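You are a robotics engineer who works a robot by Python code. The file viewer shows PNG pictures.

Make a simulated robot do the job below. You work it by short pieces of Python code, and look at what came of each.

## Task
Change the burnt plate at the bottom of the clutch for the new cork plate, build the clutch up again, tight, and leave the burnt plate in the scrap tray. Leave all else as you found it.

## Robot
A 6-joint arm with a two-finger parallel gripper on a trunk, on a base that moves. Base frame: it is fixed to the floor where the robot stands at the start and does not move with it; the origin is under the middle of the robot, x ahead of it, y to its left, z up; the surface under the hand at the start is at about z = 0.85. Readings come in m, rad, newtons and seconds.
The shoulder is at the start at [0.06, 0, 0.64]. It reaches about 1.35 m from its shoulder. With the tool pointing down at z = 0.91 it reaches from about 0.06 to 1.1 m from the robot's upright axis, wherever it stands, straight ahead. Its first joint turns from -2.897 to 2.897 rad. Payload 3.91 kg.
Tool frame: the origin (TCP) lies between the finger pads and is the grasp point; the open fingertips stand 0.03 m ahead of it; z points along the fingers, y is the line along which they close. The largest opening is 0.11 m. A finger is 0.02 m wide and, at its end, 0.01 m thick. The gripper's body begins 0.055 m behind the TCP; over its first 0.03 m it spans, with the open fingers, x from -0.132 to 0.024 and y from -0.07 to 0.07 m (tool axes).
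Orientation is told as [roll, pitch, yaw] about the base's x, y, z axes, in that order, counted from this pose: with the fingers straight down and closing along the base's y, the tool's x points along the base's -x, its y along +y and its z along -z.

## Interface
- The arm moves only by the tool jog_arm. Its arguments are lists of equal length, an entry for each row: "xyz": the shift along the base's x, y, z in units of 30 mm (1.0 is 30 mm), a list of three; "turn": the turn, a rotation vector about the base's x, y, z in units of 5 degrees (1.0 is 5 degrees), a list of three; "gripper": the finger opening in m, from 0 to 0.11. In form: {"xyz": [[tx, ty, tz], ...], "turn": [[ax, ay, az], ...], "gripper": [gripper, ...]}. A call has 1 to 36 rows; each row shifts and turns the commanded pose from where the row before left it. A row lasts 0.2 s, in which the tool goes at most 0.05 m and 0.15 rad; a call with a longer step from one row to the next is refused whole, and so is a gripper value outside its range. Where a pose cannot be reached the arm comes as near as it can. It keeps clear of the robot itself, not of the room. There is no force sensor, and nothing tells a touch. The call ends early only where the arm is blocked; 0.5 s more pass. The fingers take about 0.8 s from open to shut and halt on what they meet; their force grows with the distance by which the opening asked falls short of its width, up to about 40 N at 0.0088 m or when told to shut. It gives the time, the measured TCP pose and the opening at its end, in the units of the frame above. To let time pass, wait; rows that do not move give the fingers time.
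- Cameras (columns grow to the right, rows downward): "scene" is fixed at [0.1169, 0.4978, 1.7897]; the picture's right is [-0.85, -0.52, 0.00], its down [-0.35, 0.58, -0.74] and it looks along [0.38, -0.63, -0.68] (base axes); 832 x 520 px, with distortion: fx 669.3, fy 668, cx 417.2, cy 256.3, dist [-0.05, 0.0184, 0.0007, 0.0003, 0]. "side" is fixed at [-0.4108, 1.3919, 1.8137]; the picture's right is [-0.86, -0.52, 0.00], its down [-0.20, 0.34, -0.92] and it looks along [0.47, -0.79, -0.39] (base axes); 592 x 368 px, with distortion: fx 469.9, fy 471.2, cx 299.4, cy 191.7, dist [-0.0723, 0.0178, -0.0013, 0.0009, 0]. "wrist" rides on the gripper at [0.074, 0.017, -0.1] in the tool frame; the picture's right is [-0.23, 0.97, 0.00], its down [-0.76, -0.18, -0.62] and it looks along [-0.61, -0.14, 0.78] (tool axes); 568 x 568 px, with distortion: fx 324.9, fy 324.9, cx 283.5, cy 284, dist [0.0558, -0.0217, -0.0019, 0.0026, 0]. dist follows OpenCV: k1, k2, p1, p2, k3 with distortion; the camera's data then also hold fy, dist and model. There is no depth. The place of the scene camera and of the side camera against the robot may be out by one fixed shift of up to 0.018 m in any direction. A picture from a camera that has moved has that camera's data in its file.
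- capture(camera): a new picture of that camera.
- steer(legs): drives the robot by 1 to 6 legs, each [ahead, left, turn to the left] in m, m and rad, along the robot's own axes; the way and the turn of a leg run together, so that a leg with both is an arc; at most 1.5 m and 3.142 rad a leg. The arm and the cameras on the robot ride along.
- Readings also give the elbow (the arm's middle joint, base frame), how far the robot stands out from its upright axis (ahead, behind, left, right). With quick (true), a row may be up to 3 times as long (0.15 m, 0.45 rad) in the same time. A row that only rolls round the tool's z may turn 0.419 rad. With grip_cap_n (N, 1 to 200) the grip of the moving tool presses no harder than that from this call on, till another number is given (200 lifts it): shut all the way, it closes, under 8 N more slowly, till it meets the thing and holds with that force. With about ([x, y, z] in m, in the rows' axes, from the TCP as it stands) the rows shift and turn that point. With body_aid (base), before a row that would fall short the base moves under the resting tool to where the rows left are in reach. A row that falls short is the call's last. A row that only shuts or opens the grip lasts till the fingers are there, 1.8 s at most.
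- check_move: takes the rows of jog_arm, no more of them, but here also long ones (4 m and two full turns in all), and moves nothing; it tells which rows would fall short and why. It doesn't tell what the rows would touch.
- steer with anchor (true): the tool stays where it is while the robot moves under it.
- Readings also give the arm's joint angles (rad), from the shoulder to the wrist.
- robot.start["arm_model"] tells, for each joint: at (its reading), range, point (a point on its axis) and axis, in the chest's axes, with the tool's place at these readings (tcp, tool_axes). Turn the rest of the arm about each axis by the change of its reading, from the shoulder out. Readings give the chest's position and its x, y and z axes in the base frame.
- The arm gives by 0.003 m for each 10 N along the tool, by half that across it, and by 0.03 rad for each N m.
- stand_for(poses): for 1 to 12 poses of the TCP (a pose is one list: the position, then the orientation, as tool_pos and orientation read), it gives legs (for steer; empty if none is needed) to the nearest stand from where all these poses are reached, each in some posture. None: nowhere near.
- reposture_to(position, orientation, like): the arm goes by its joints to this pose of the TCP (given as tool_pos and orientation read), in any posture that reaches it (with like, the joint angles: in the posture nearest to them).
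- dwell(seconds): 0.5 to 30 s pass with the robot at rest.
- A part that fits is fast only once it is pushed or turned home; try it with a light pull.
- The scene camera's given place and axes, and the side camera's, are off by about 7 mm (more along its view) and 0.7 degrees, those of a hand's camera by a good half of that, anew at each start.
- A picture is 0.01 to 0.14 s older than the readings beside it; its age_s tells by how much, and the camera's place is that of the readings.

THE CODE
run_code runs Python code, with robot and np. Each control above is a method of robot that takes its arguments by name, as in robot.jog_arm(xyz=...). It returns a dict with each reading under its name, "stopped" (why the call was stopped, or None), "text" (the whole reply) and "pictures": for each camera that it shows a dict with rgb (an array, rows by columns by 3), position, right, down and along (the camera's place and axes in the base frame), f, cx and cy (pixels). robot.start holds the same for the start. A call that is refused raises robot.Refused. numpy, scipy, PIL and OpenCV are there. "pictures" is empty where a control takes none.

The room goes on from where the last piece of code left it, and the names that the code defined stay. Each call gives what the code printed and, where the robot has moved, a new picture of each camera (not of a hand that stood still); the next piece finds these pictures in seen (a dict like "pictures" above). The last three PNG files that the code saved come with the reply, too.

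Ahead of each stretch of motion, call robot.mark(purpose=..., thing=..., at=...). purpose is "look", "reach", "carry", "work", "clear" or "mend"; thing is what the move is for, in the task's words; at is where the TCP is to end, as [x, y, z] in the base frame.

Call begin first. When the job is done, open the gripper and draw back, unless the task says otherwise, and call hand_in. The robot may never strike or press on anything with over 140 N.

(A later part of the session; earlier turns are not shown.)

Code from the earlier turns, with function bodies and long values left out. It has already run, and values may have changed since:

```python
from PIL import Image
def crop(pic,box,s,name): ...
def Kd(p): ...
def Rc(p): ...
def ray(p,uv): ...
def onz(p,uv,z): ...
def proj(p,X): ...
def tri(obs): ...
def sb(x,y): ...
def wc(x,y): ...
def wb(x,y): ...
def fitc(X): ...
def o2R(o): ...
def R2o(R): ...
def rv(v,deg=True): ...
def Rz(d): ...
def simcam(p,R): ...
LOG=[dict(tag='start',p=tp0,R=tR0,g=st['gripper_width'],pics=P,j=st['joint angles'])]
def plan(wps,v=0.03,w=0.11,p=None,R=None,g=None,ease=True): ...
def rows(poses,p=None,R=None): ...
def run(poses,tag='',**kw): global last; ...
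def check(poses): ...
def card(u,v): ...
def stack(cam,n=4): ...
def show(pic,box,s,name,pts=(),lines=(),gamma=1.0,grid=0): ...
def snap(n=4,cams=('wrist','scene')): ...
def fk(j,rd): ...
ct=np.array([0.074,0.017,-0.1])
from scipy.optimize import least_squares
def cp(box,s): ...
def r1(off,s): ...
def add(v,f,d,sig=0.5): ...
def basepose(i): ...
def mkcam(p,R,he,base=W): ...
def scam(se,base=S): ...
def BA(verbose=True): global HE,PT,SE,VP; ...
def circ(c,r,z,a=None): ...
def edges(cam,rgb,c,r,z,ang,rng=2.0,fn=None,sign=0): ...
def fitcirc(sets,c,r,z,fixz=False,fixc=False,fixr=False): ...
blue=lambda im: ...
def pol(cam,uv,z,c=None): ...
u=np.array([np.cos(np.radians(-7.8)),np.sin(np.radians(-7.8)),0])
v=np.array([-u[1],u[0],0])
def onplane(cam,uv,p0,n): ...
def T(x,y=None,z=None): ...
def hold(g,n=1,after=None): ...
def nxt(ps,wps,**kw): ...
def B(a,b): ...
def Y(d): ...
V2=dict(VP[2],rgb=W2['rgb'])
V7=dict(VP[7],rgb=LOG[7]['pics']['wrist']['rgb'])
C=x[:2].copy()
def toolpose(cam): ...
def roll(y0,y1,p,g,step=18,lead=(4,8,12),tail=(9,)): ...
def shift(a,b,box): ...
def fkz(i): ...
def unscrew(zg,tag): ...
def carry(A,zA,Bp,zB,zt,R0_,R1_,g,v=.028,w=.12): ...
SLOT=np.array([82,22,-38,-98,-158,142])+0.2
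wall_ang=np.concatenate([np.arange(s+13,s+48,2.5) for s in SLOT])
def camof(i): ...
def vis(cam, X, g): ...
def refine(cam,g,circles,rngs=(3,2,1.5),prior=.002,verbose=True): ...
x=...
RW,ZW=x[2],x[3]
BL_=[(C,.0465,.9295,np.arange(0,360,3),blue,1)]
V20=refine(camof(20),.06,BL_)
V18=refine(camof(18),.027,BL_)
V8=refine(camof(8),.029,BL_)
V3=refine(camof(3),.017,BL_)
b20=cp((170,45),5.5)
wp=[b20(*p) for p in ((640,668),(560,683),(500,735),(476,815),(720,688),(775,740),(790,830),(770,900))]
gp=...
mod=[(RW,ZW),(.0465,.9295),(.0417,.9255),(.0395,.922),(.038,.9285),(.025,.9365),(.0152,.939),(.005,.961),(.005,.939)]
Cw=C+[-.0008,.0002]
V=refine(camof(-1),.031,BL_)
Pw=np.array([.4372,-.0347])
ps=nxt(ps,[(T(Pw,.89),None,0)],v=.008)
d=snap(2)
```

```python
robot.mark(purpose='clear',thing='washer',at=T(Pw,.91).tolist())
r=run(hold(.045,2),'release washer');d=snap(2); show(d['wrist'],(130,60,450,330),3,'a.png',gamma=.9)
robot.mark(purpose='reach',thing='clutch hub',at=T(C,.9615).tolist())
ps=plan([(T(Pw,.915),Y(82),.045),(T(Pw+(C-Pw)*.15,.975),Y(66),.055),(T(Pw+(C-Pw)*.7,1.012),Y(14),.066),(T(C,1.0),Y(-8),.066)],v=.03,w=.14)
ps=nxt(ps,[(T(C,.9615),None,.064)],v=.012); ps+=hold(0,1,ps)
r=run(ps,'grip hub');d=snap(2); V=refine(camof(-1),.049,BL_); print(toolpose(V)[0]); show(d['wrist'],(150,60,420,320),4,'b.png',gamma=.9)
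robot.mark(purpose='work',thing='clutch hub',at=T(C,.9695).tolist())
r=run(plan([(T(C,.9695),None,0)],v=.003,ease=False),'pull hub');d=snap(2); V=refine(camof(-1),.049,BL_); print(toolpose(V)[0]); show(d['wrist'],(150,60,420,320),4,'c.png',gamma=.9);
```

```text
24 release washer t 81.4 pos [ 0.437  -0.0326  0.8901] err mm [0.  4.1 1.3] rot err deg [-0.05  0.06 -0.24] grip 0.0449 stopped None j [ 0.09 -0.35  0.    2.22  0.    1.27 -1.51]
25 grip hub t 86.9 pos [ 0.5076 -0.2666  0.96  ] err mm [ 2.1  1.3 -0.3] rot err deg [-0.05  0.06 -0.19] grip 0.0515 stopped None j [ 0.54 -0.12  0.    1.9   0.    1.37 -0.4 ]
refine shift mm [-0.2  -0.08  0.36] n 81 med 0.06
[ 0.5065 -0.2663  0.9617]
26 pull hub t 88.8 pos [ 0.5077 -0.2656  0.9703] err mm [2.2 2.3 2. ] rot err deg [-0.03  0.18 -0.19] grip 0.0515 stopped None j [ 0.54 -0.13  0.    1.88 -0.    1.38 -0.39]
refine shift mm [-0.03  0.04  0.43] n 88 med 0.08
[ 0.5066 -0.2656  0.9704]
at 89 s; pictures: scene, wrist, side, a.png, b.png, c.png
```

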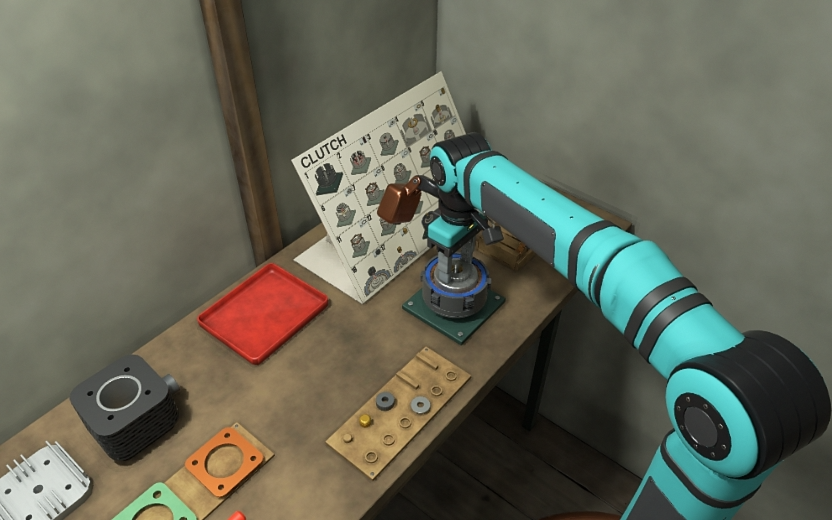

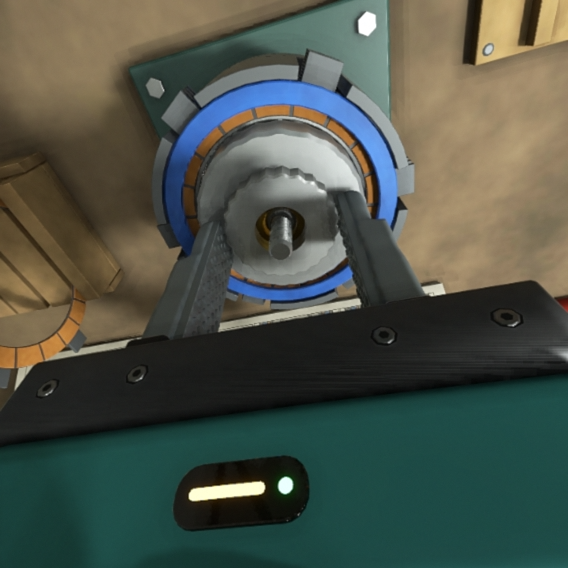

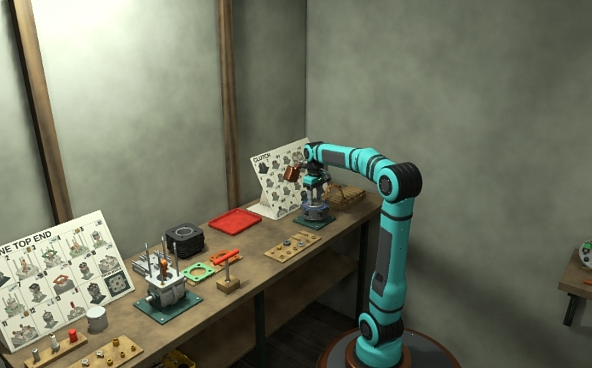

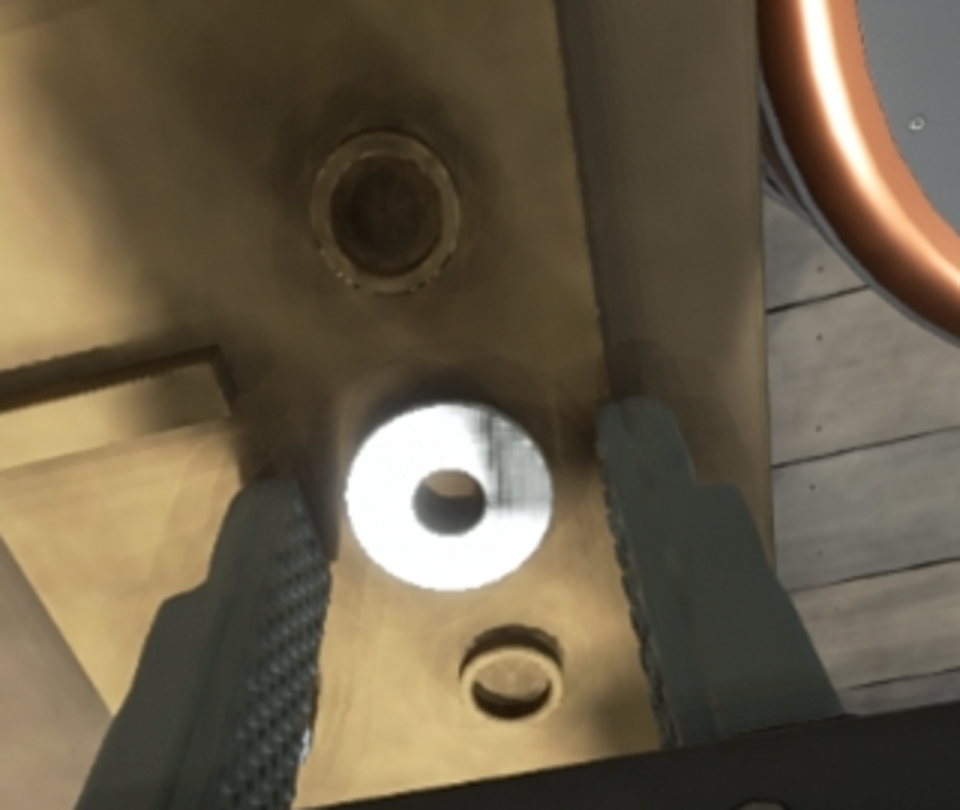

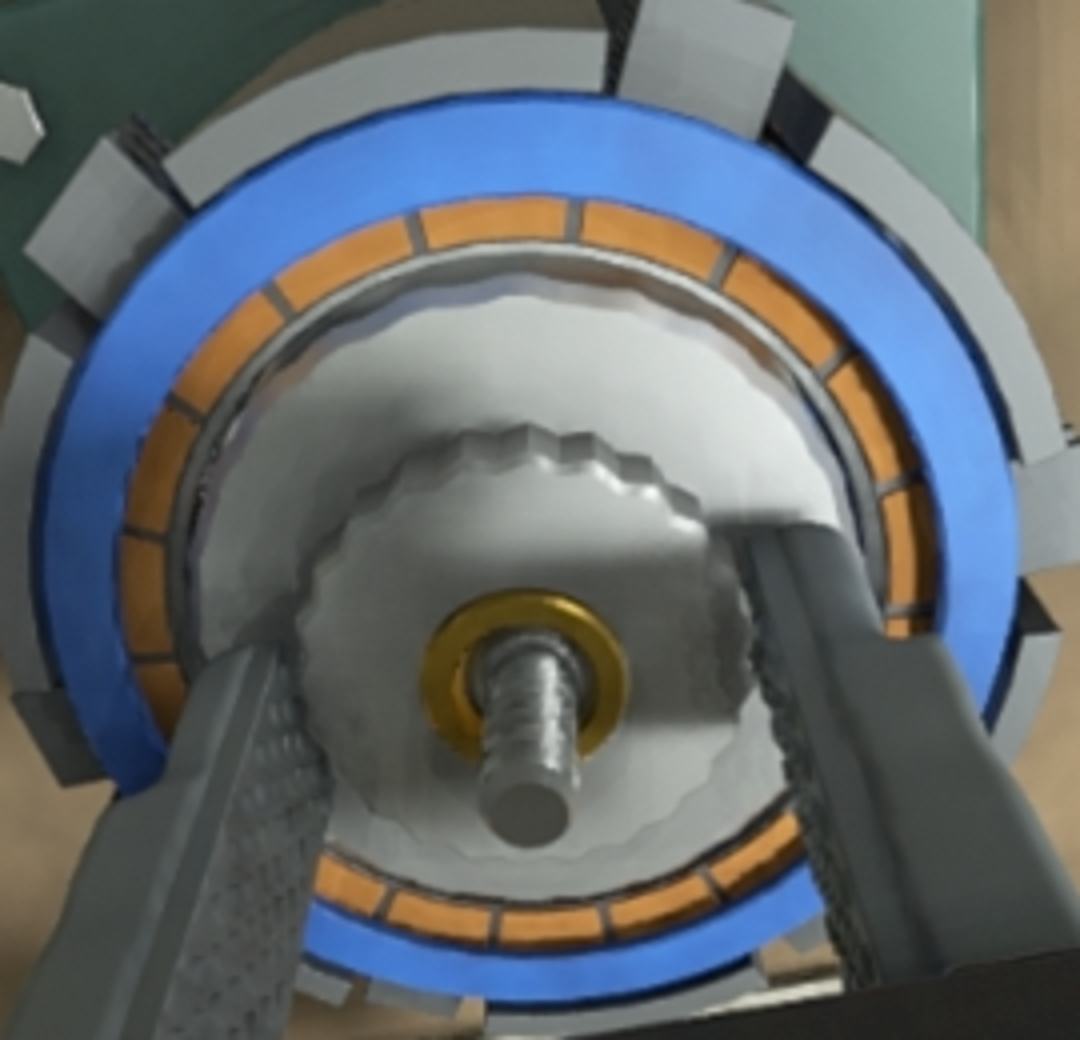

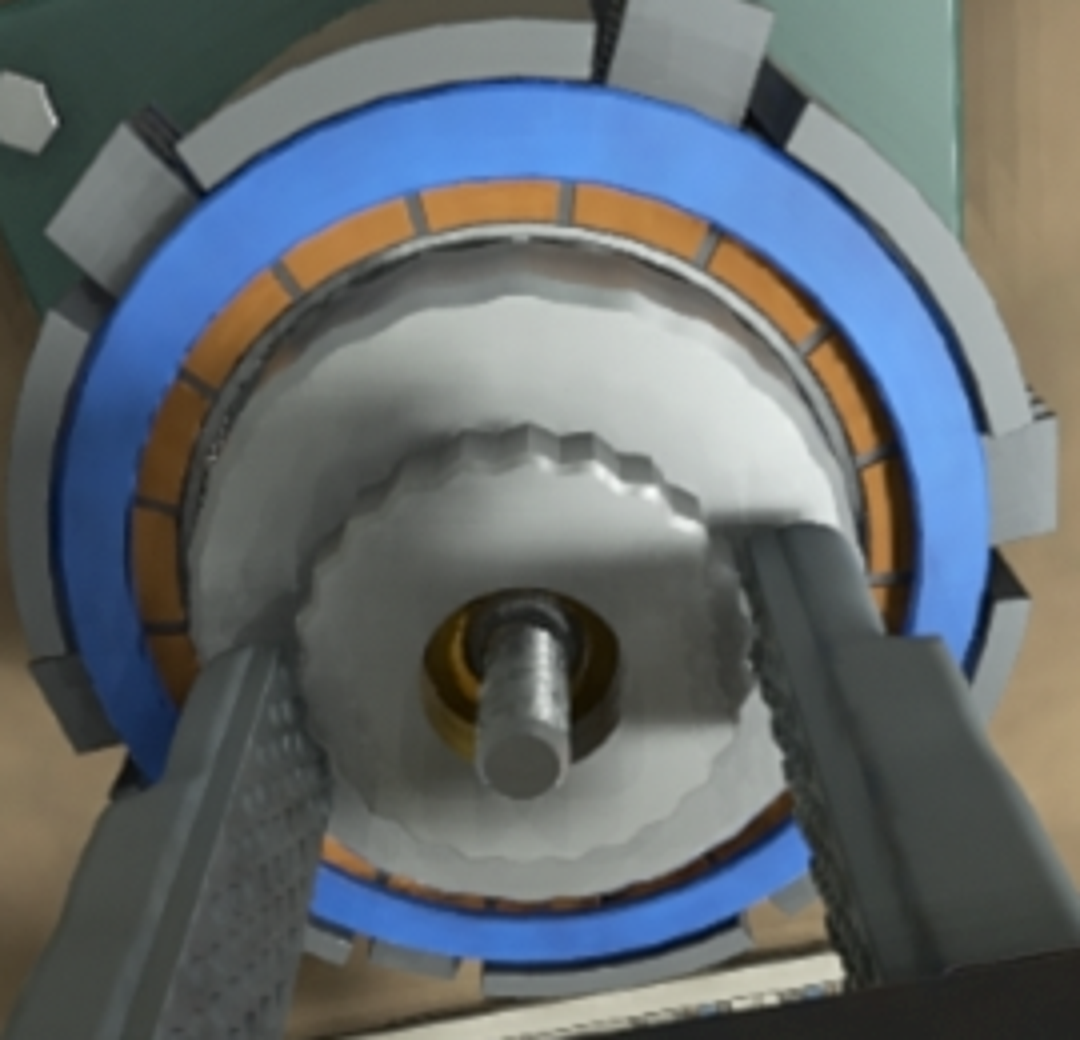

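```python
Phub=np.array([.4795,-.0925])
robot.mark(purpose='carry',thing='clutch hub',at=T(Phub,.925).tolist())
ps=plan([(T(C,1.04),None,0)],v=.012)
r=run(ps,'hub up');d=snap(3)
show(d['scene'],(400,200,520,330),9,'a.png',gamma=.7,grid=10)
sd=stack('side',4);show(sd,(285,160,345,235),14,'b.png',gamma=.7,grid=10)
SC=scam(SE)
p=toolpose(camof(-1))[0]
show(d['scene'],(400,200,520,330),9,'a.png',gamma=.7,grid=10,lines=[proj(SC,circ(p,.038,p[2]-.0325-h)) for h in (0,.025)]+[proj(SC,circ(C,RW,ZW))]);
```

```text
27 hub up t 90.8 pos [ 0.5083 -0.2652  1.0399] err mm [2.8 2.7 1.1] rot err deg [-0.03  0.18 -0.19] grip 0.0515 stopped None j [ 0.54 -0.13  0.    1.76  0.    1.51 -0.39]
at 91 s; pictures: scene, wrist, side, b.png, a.png
```

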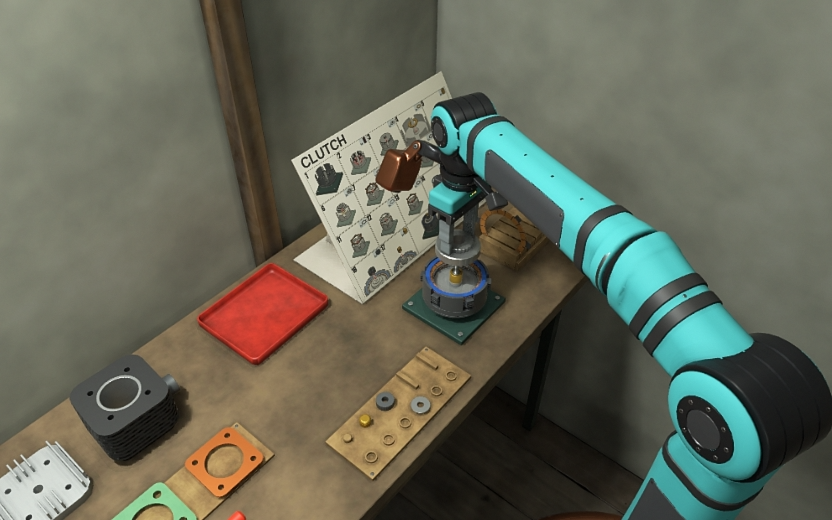

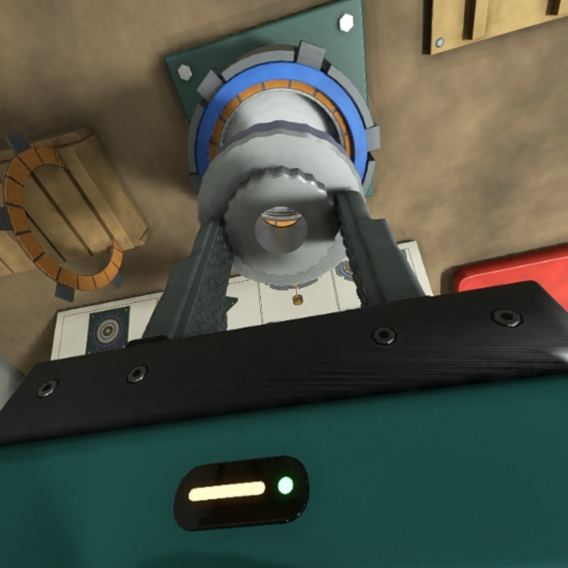

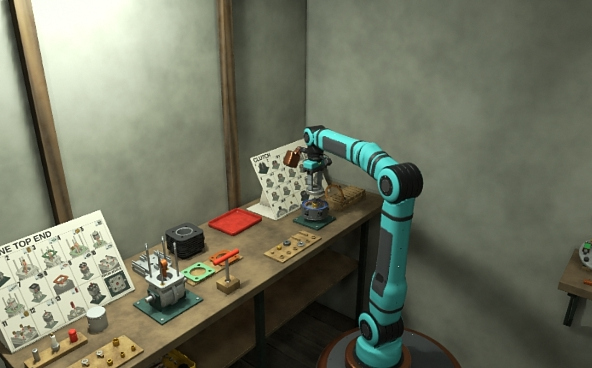

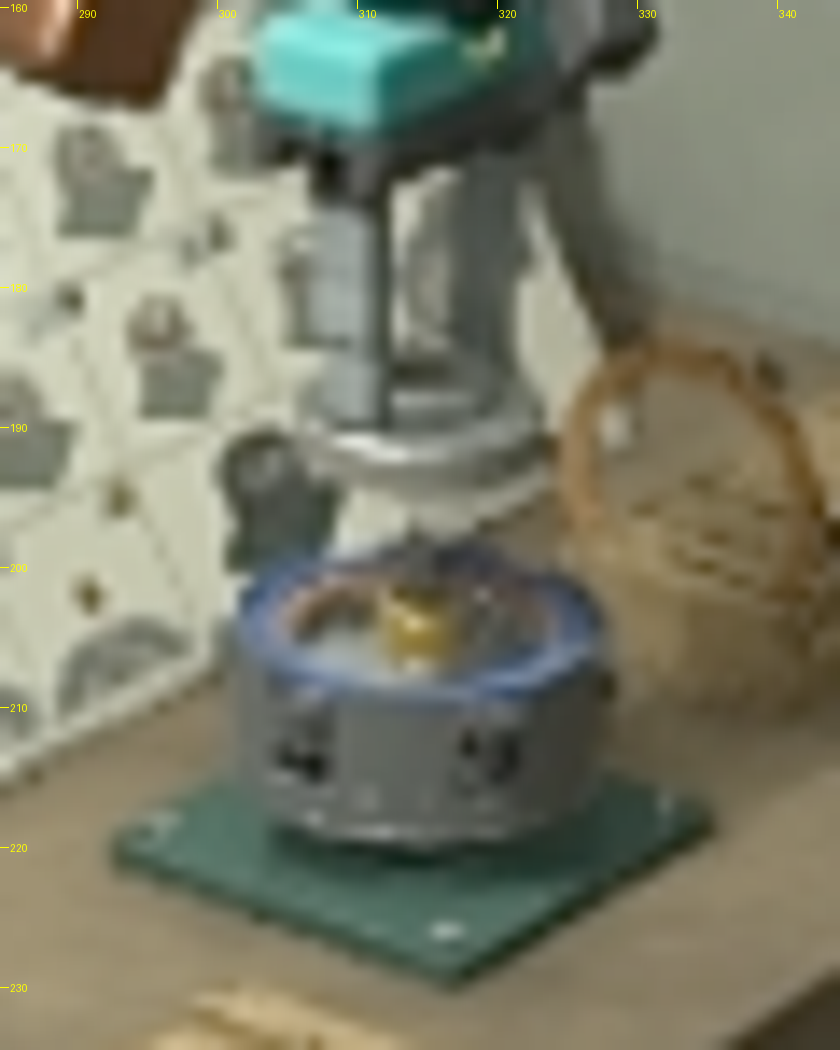

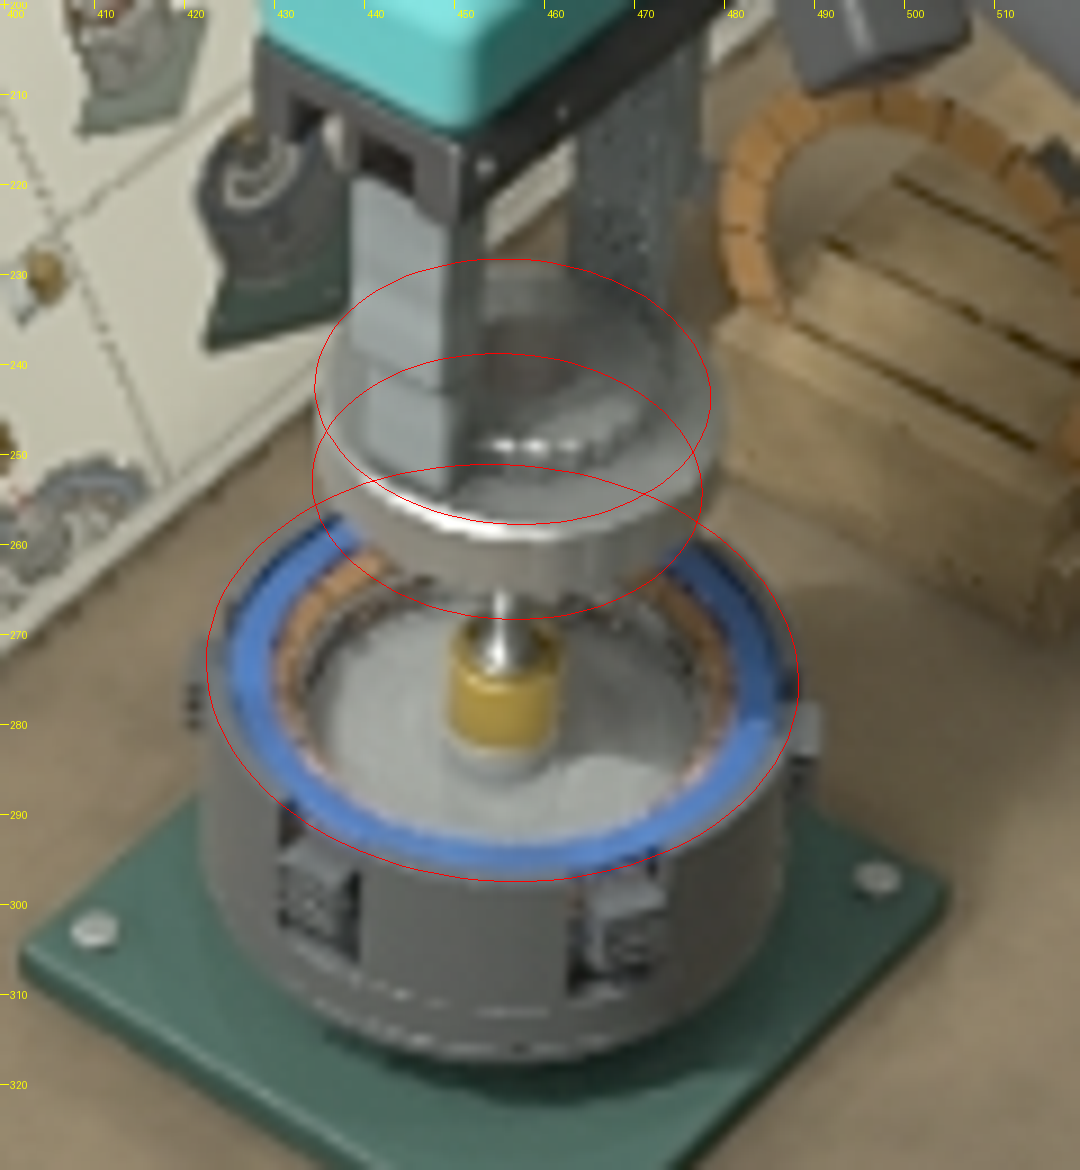

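```python
sc=stack('scene',10);w=stack('wrist',6)
show(sc,(415,235,500,305),15,'a.png',gamma=.9,grid=10)
show(w,(200,70,370,290),6,'b.png',gamma=.9,grid=10)
im=Image.fromarray(LOG[1]['pics']['wrist']['rgb'][:300][::-1,::-1]);im.crop((330,0,568,100)).resize((1666,700),Image.LANCZOS).save('c.png')
```

```text
at 91 s; pictures: a.png, b.png, c.png
```

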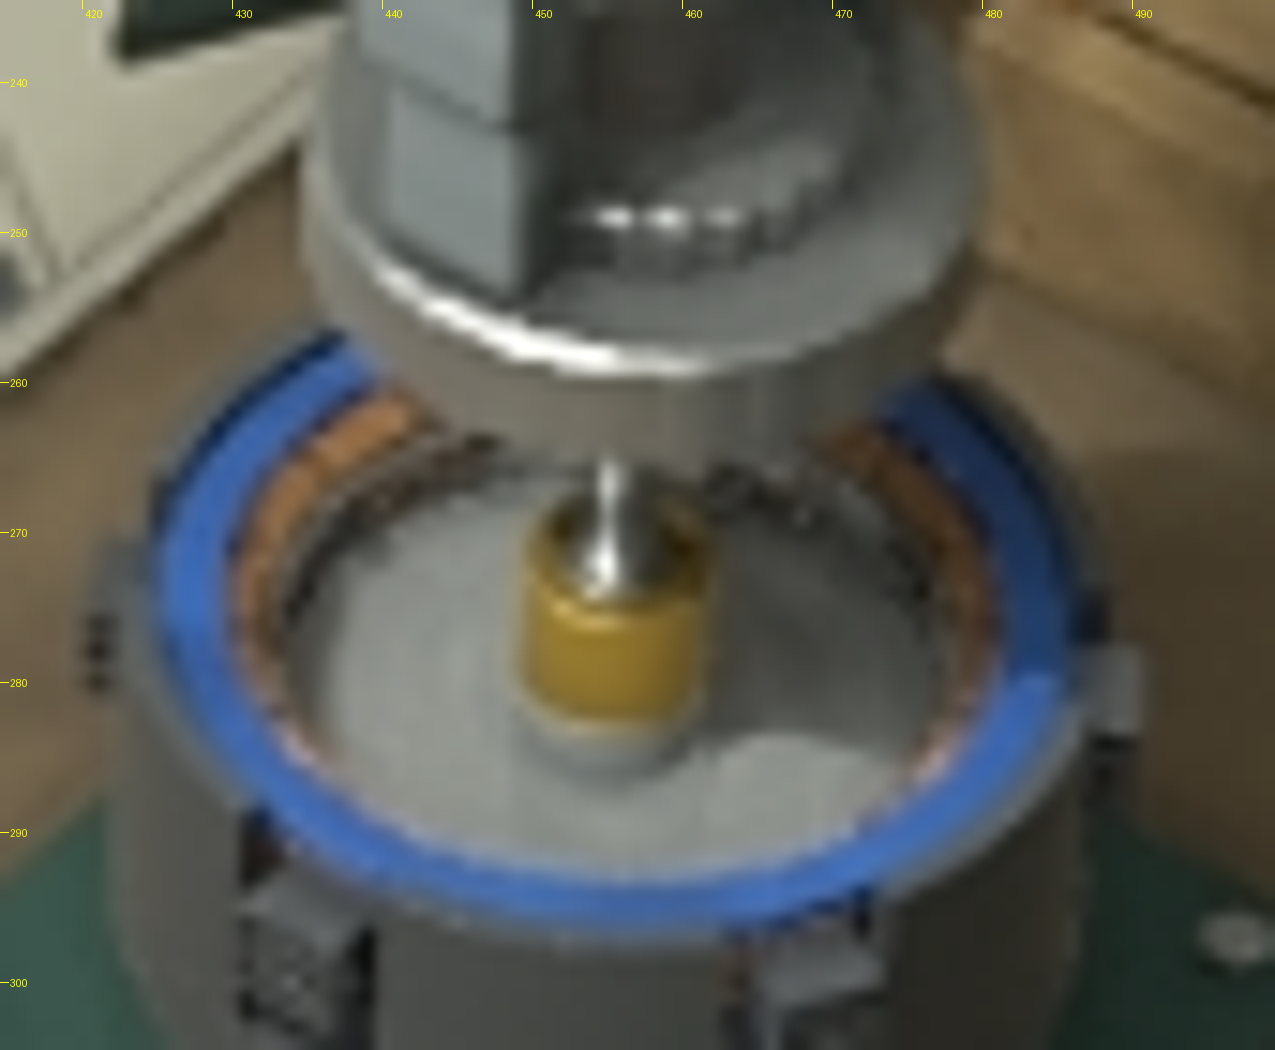

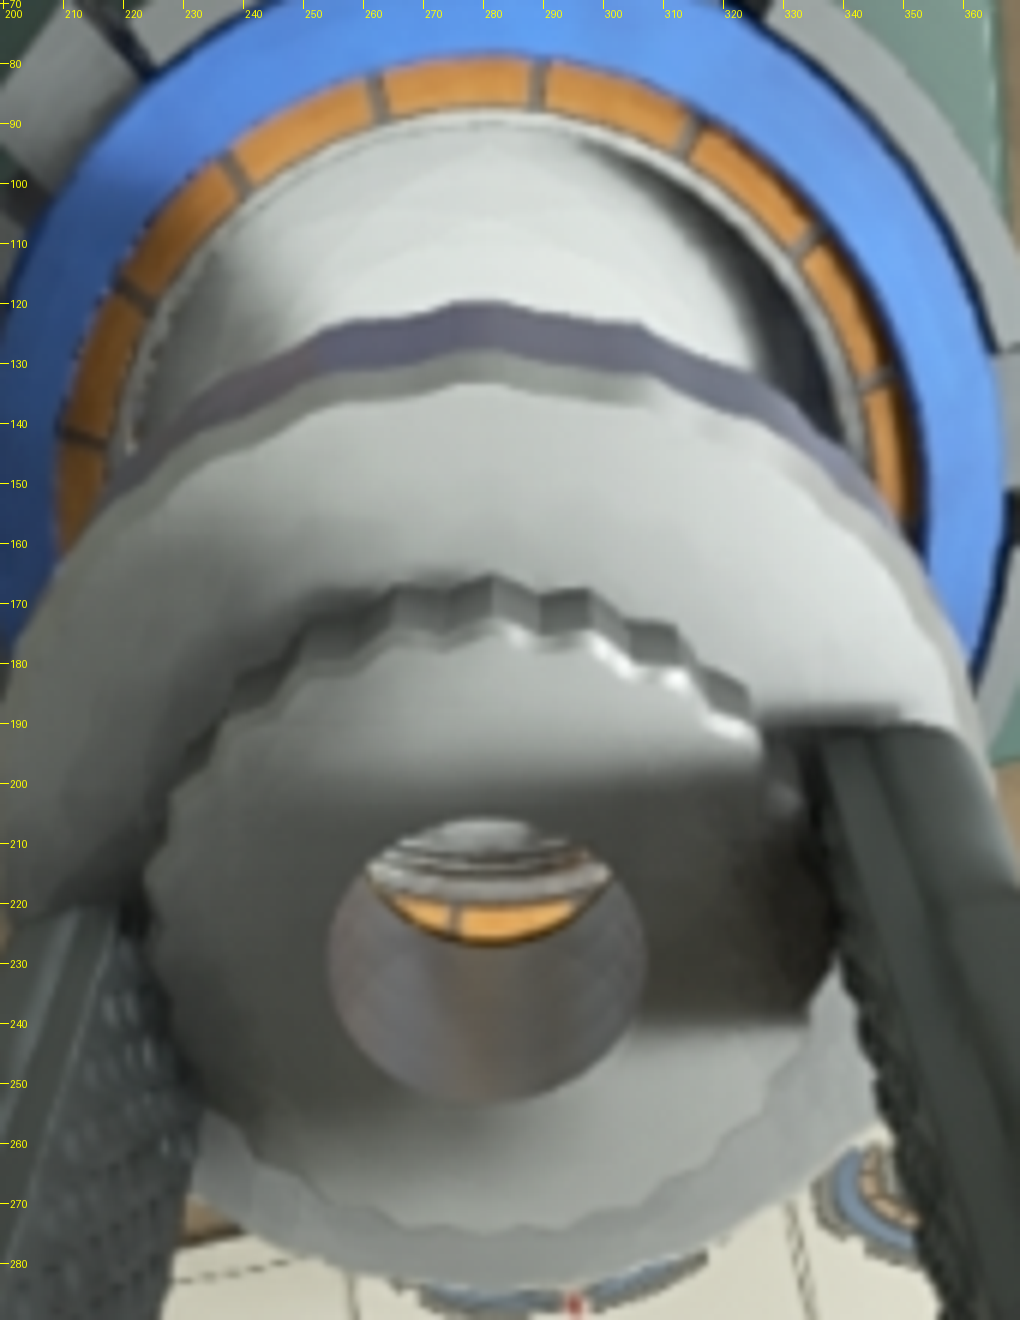

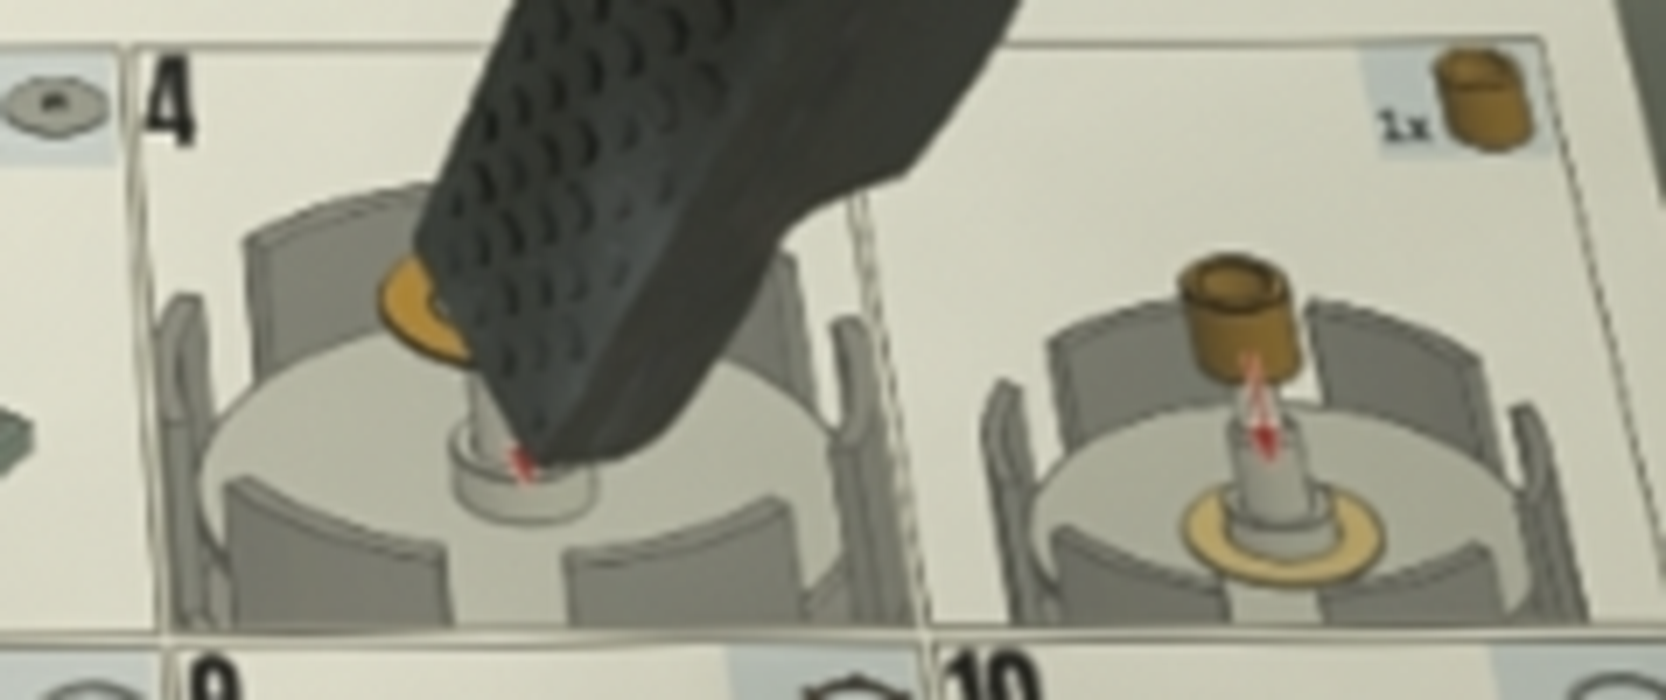

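```python
TC=dict(mkcam(np.zeros(3),np.eye(3),HE),rgb=w['rgb'])
bb=cp((200,70),6)
top=[bb(*p) for p in ((328,965),(370,865),(430,828),(487,818),(560,833),(612,872),(648,960),(600,1062),(490,1103),(380,1068))]
for z in (.022,.0235,.025): print(z,fitcirc([(TC,top)],(0,0),.011,z,fixz=True))
x,e=fitcirc([(TC,top)],(0,0),.011,.0235,fixz=True);hc=x[:2];hr=x[2]
def zfor(uv,r,c):
    return [round(least_squares(lambda z:np.linalg.norm(onz(TC,q,z[0])[0,:2]-c)-r,[.045]).x[0],4) for q in uv]
print('band',zfor([bb(490,949),bb(490,939)],hr,hc))
print('outer top',pol(TC,[bb(480,383),bb(0,655),bb(995,775),bb(500,1290)],.0325,hc))
for r in (.0385,.039,.0395): print(r,'outer',zfor([bb(480,350),bb(480,300)],r,hc))
print(w['rgb'][222:233,281])
show(w,(255,200,310,240),22,'a.png',gamma=.7);
```

```text
0.022 (array([0.0021, 0.0001, 0.0117, 0.022 ]), np.float64(0.051398644131333535))
0.0235 (array([ 0.0013, -0.0001,  0.0118,  0.0235]), np.float64(0.05201161628508969))
0.025 (array([ 0.0005, -0.0003,  0.0119,  0.025 ]), np.float64(0.05262455542376791))
band [np.float64(0.048), np.float64(0.0498)]
outer top [[37.5, 12.6], [39.7, -46.8], [38.8, 87.1], [37.5, -168.2]]
0.0385 outer [np.float64(0.0366), np.float64(0.0505)]
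0.039 outer [np.float64(0.0345), np.float64(0.0482)]
0.0395 outer [np.float64(0.0324), np.float64(0.0458)]
[[210 156  88]
 [219 157  79]
 [220 159  80]
 [211 158  90]
 [119  84  36]
 [ 65  46  19]
 [ 89  79  64]
 [ 92  85  73]
 [ 89  83  72]
 [ 88  82  72]
 [ 88  83  72]]
at 91 s; pictures: a.png
```

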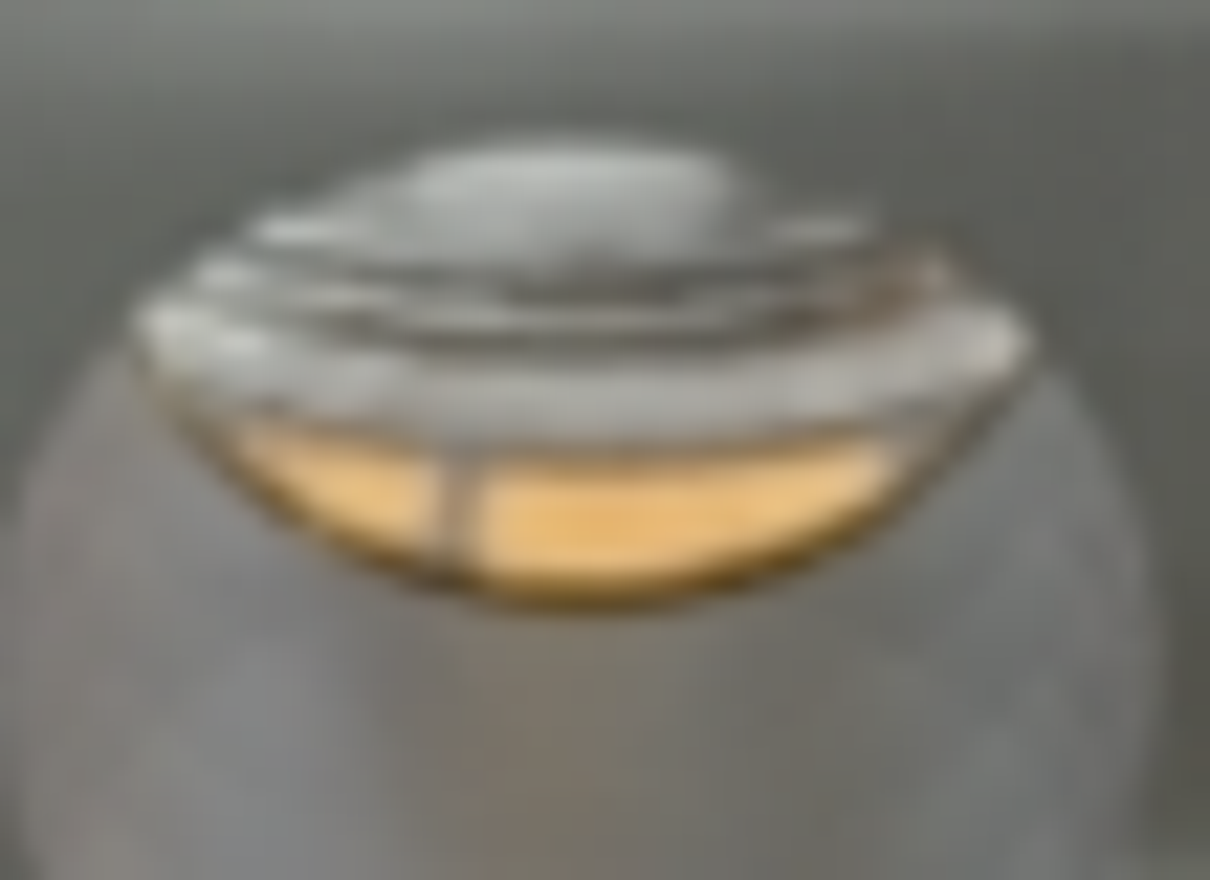

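```python
V24=camof(24);V5=camof(5);V27=refine(camof(27),.05,[(C,.0465,.9295,np.arange(110,240,3),blue,1)])
show(V24,(0,0,300,240),5,'a.png',gamma=.8,grid=20)
show(V5,(0,195,130,310),9,'b.png',gamma=.8,grid=10)
show(V27,(420,0,568,70),9,'c.png',gamma=.8,grid=10);
```

```text
refine shift mm [-0.13 -0.25  0.26] n 44 med 0.05
at 91 s; pictures: a.png, b.png, c.png
```

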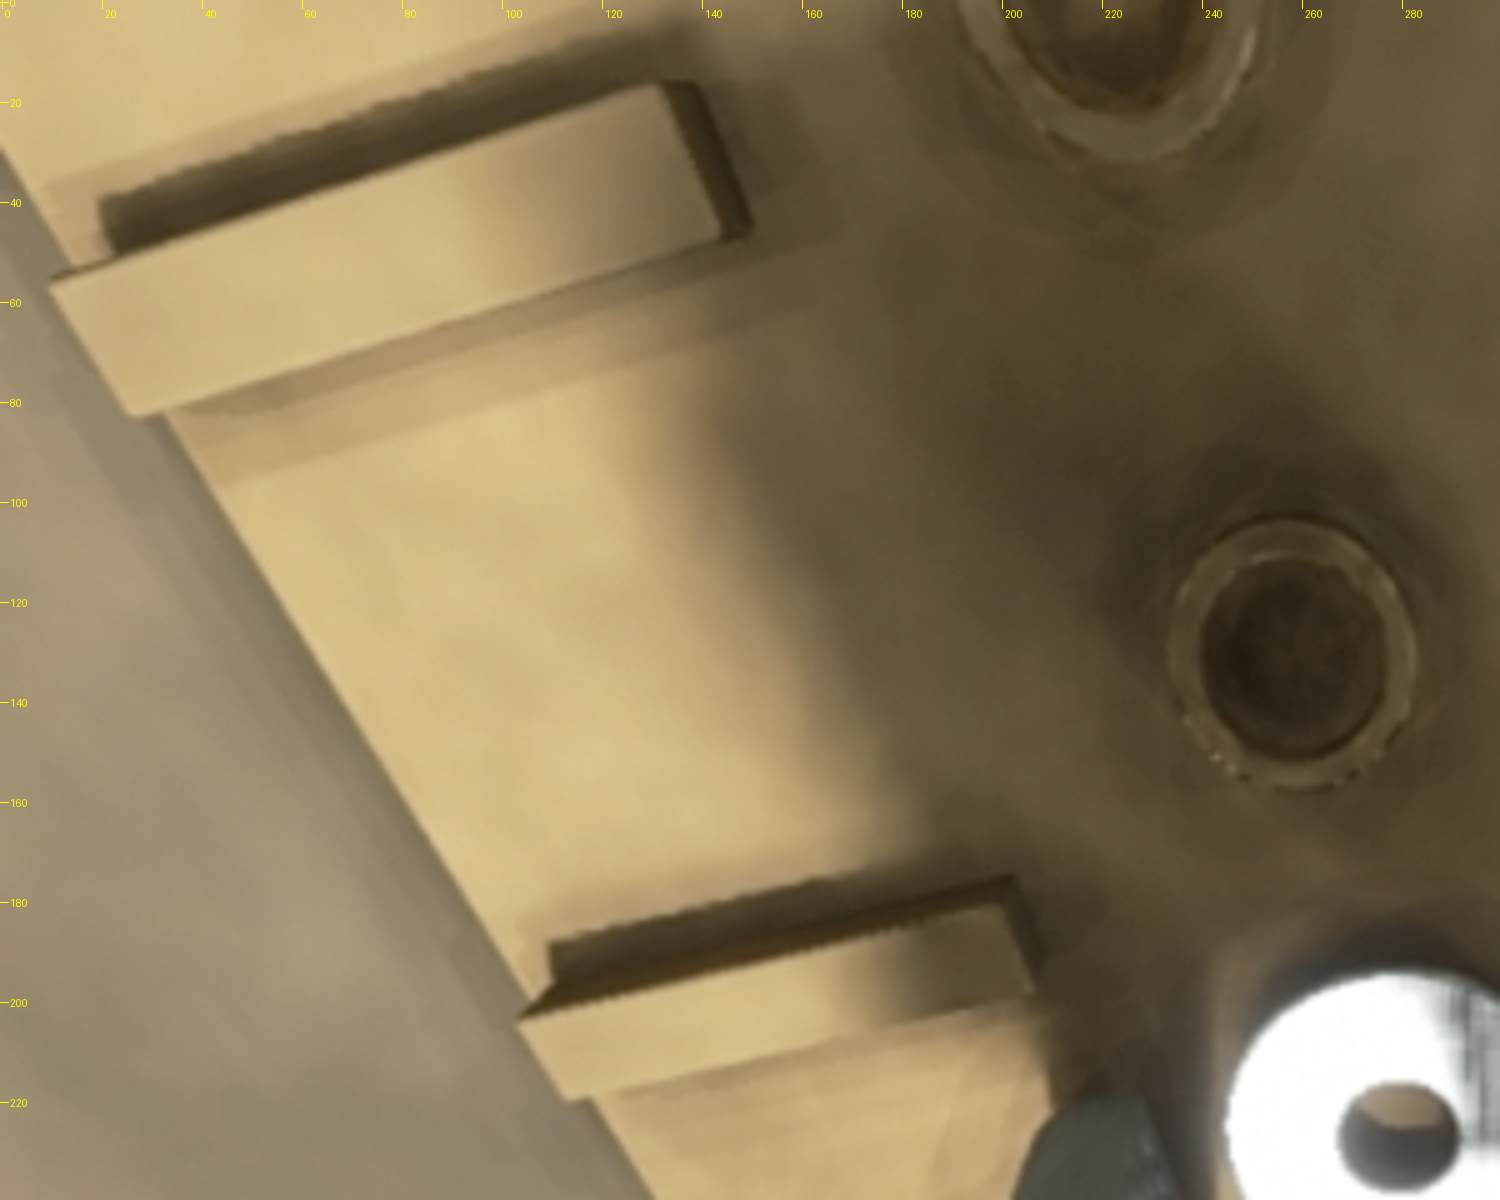

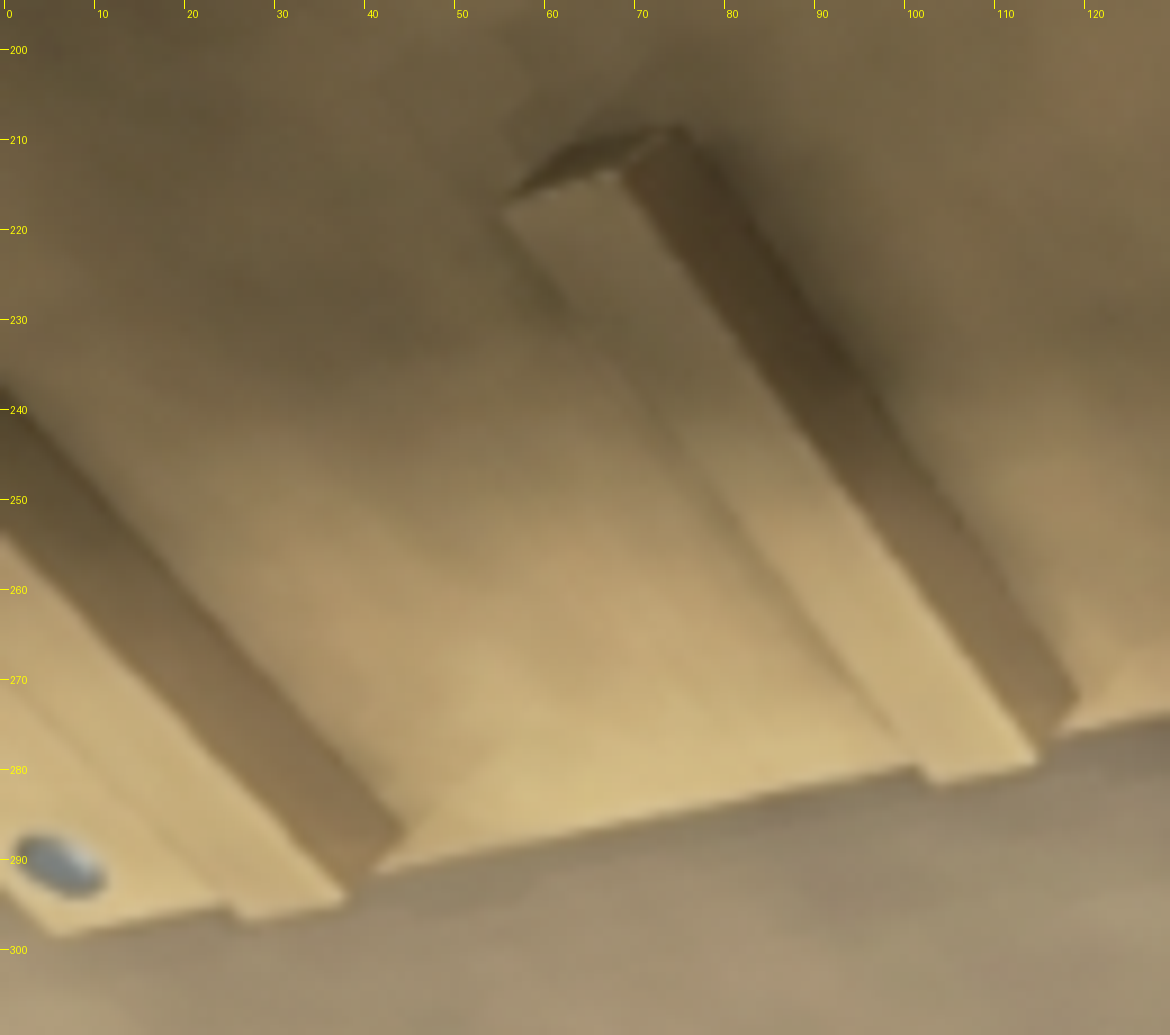

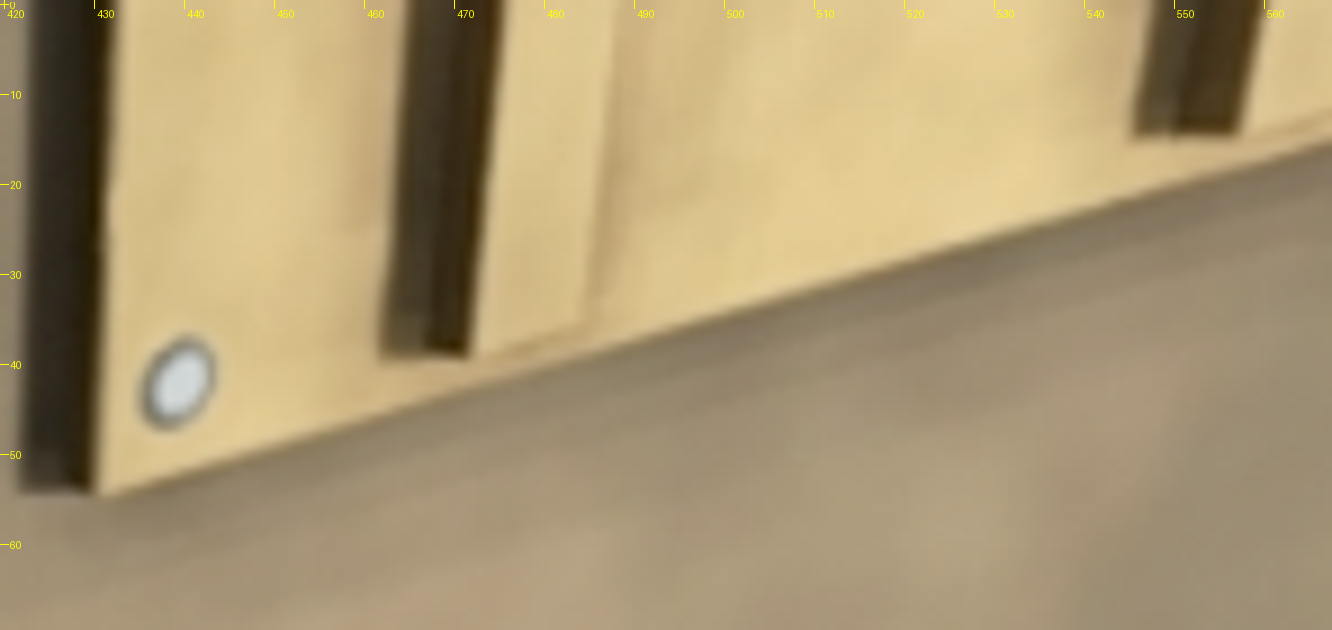

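```python
A_=cp((0,0),5);B_=cp((0,195),9);C_=cp((420,0),9)
r1b=tri([(V24,A_(133,418)),(V5,B_(347,903)),(V27,C_(585,322))]);r2a=tri([(V24,A_(515,1021)),(V5,B_(935,788)),(V27,C_(1240,138))])
r2c=tri([(V24,A_(1000,903)),(V5,B_(500,212))]);r1a=tri([(V24,A_(46,288)),(V27,C_(470,359)),(V5,B_(247,921))])
for n,t in (('r1a',r1a),('r1b',r1b),('r2a',r2a),('r2c',r2c)): print(n,t,t[0]@u,t[0]@v)
print('base corner rail',tri([(V24,A_(1012,876)),(V5,B_(560,150))]), 'scr',tri([(V5,B_(60,866)),(V27,C_(178,384))]))
print('board corner',tri([(V5,B_(60,938)),(V27,C_(97,498))]))
print('cup2',onz(V24,A_(1293,653),.8595))
inner=onz(V24,[A_(133,418),A_(722,238),A_(515,1021),A_(1000,903)],.8640);print(inner.mean(0),inner@u,inner@v)
```

```text
r1a (array([ 0.4974, -0.124 ,  0.863 ]), [array([-0.9,  0.7]), array([-0.1,  0.4]), array([-0.5, -0.8])]) 0.5096251329262618 -0.05539433171181432
r1b (array([ 0.4983, -0.1164,  0.8631]), [array([-1. ,  1.7]), array([-0.8, -1.1]), array([-0.4,  0.6])]) 0.5094468411055096 -0.04767294793433139
r2a (array([ 0.5044, -0.0726,  0.8632]), [array([-1.4,  1. ]), array([-0.4, -1.2]), array([-0.3,  0.3])]) 0.5096259056017864 -0.0034836162762248296
r2c (array([ 0.4613, -0.067 ,  0.8629]), [array([-2.7,  0.9]), array([-1. , -2.2])]) 0.46616911858822213 -0.003760162285046985
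base corner rail (array([ 0.4613, -0.0669,  0.8561]), [array([-1.6,  0.5]), array([-0.6, -1.3])]) scr (array([ 0.4923, -0.1416,  0.8553]), [array([-0.5, -0.6]), array([0.2, 0.7])])
board corner (array([ 0.4974, -0.1479,  0.8549]), [array([-0.6, -0.6]), array([0.2, 0.7])])
cup2 [[ 0.4306 -0.0746  0.8595]]
[ 0.4784 -0.0918  0.864 ] [0.5082 0.4649 0.5083 0.4646] [-0.048  -0.048  -0.004  -0.0042]
at 91 s; pictures: none, as the robot has not moved
```

```python
Phub=B(.4885,-.0257)
robot.mark(purpose='carry',thing='clutch hub',at=T(Phub,.911).tolist())
D=Phub-C
ps=plan([(T(C+D*.3,1.035),None,0),(T(C+D*.7,1.0),None,0),(T(C+D*.95,.955),None,0),(T(Phub,.928),None,0)],v=.02)
ps=nxt(ps,[(T(Phub,.911),None,0)],v=.005)
r=run(ps,'hub down');d=snap(3)
print(fkz(-1)-LOG[-1]['cp'])
show(d['wrist'],(150,60,420,320),4,'a.png',gamma=.9);show(d['wrist'],(255,200,310,240),22,'b.png',gamma=.7)
show(d['scene'],(400,235,510,330),10,'c.png',gamma=.9);
```

```text
28 hub down t 95.1 pos [ 0.4821 -0.0905  0.9151] err mm [1.8 3.3 5.3] rot err deg [ 0.42  0.11 -0.19] grip 0.0515 stopped None j [ 0.22 -0.26  0.    2.1   0.01  1.3  -0.08]
[-0.0012  0.0024  0.0077]
at 95 s; pictures: scene, wrist, side, a.png, b.png, c.png
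```

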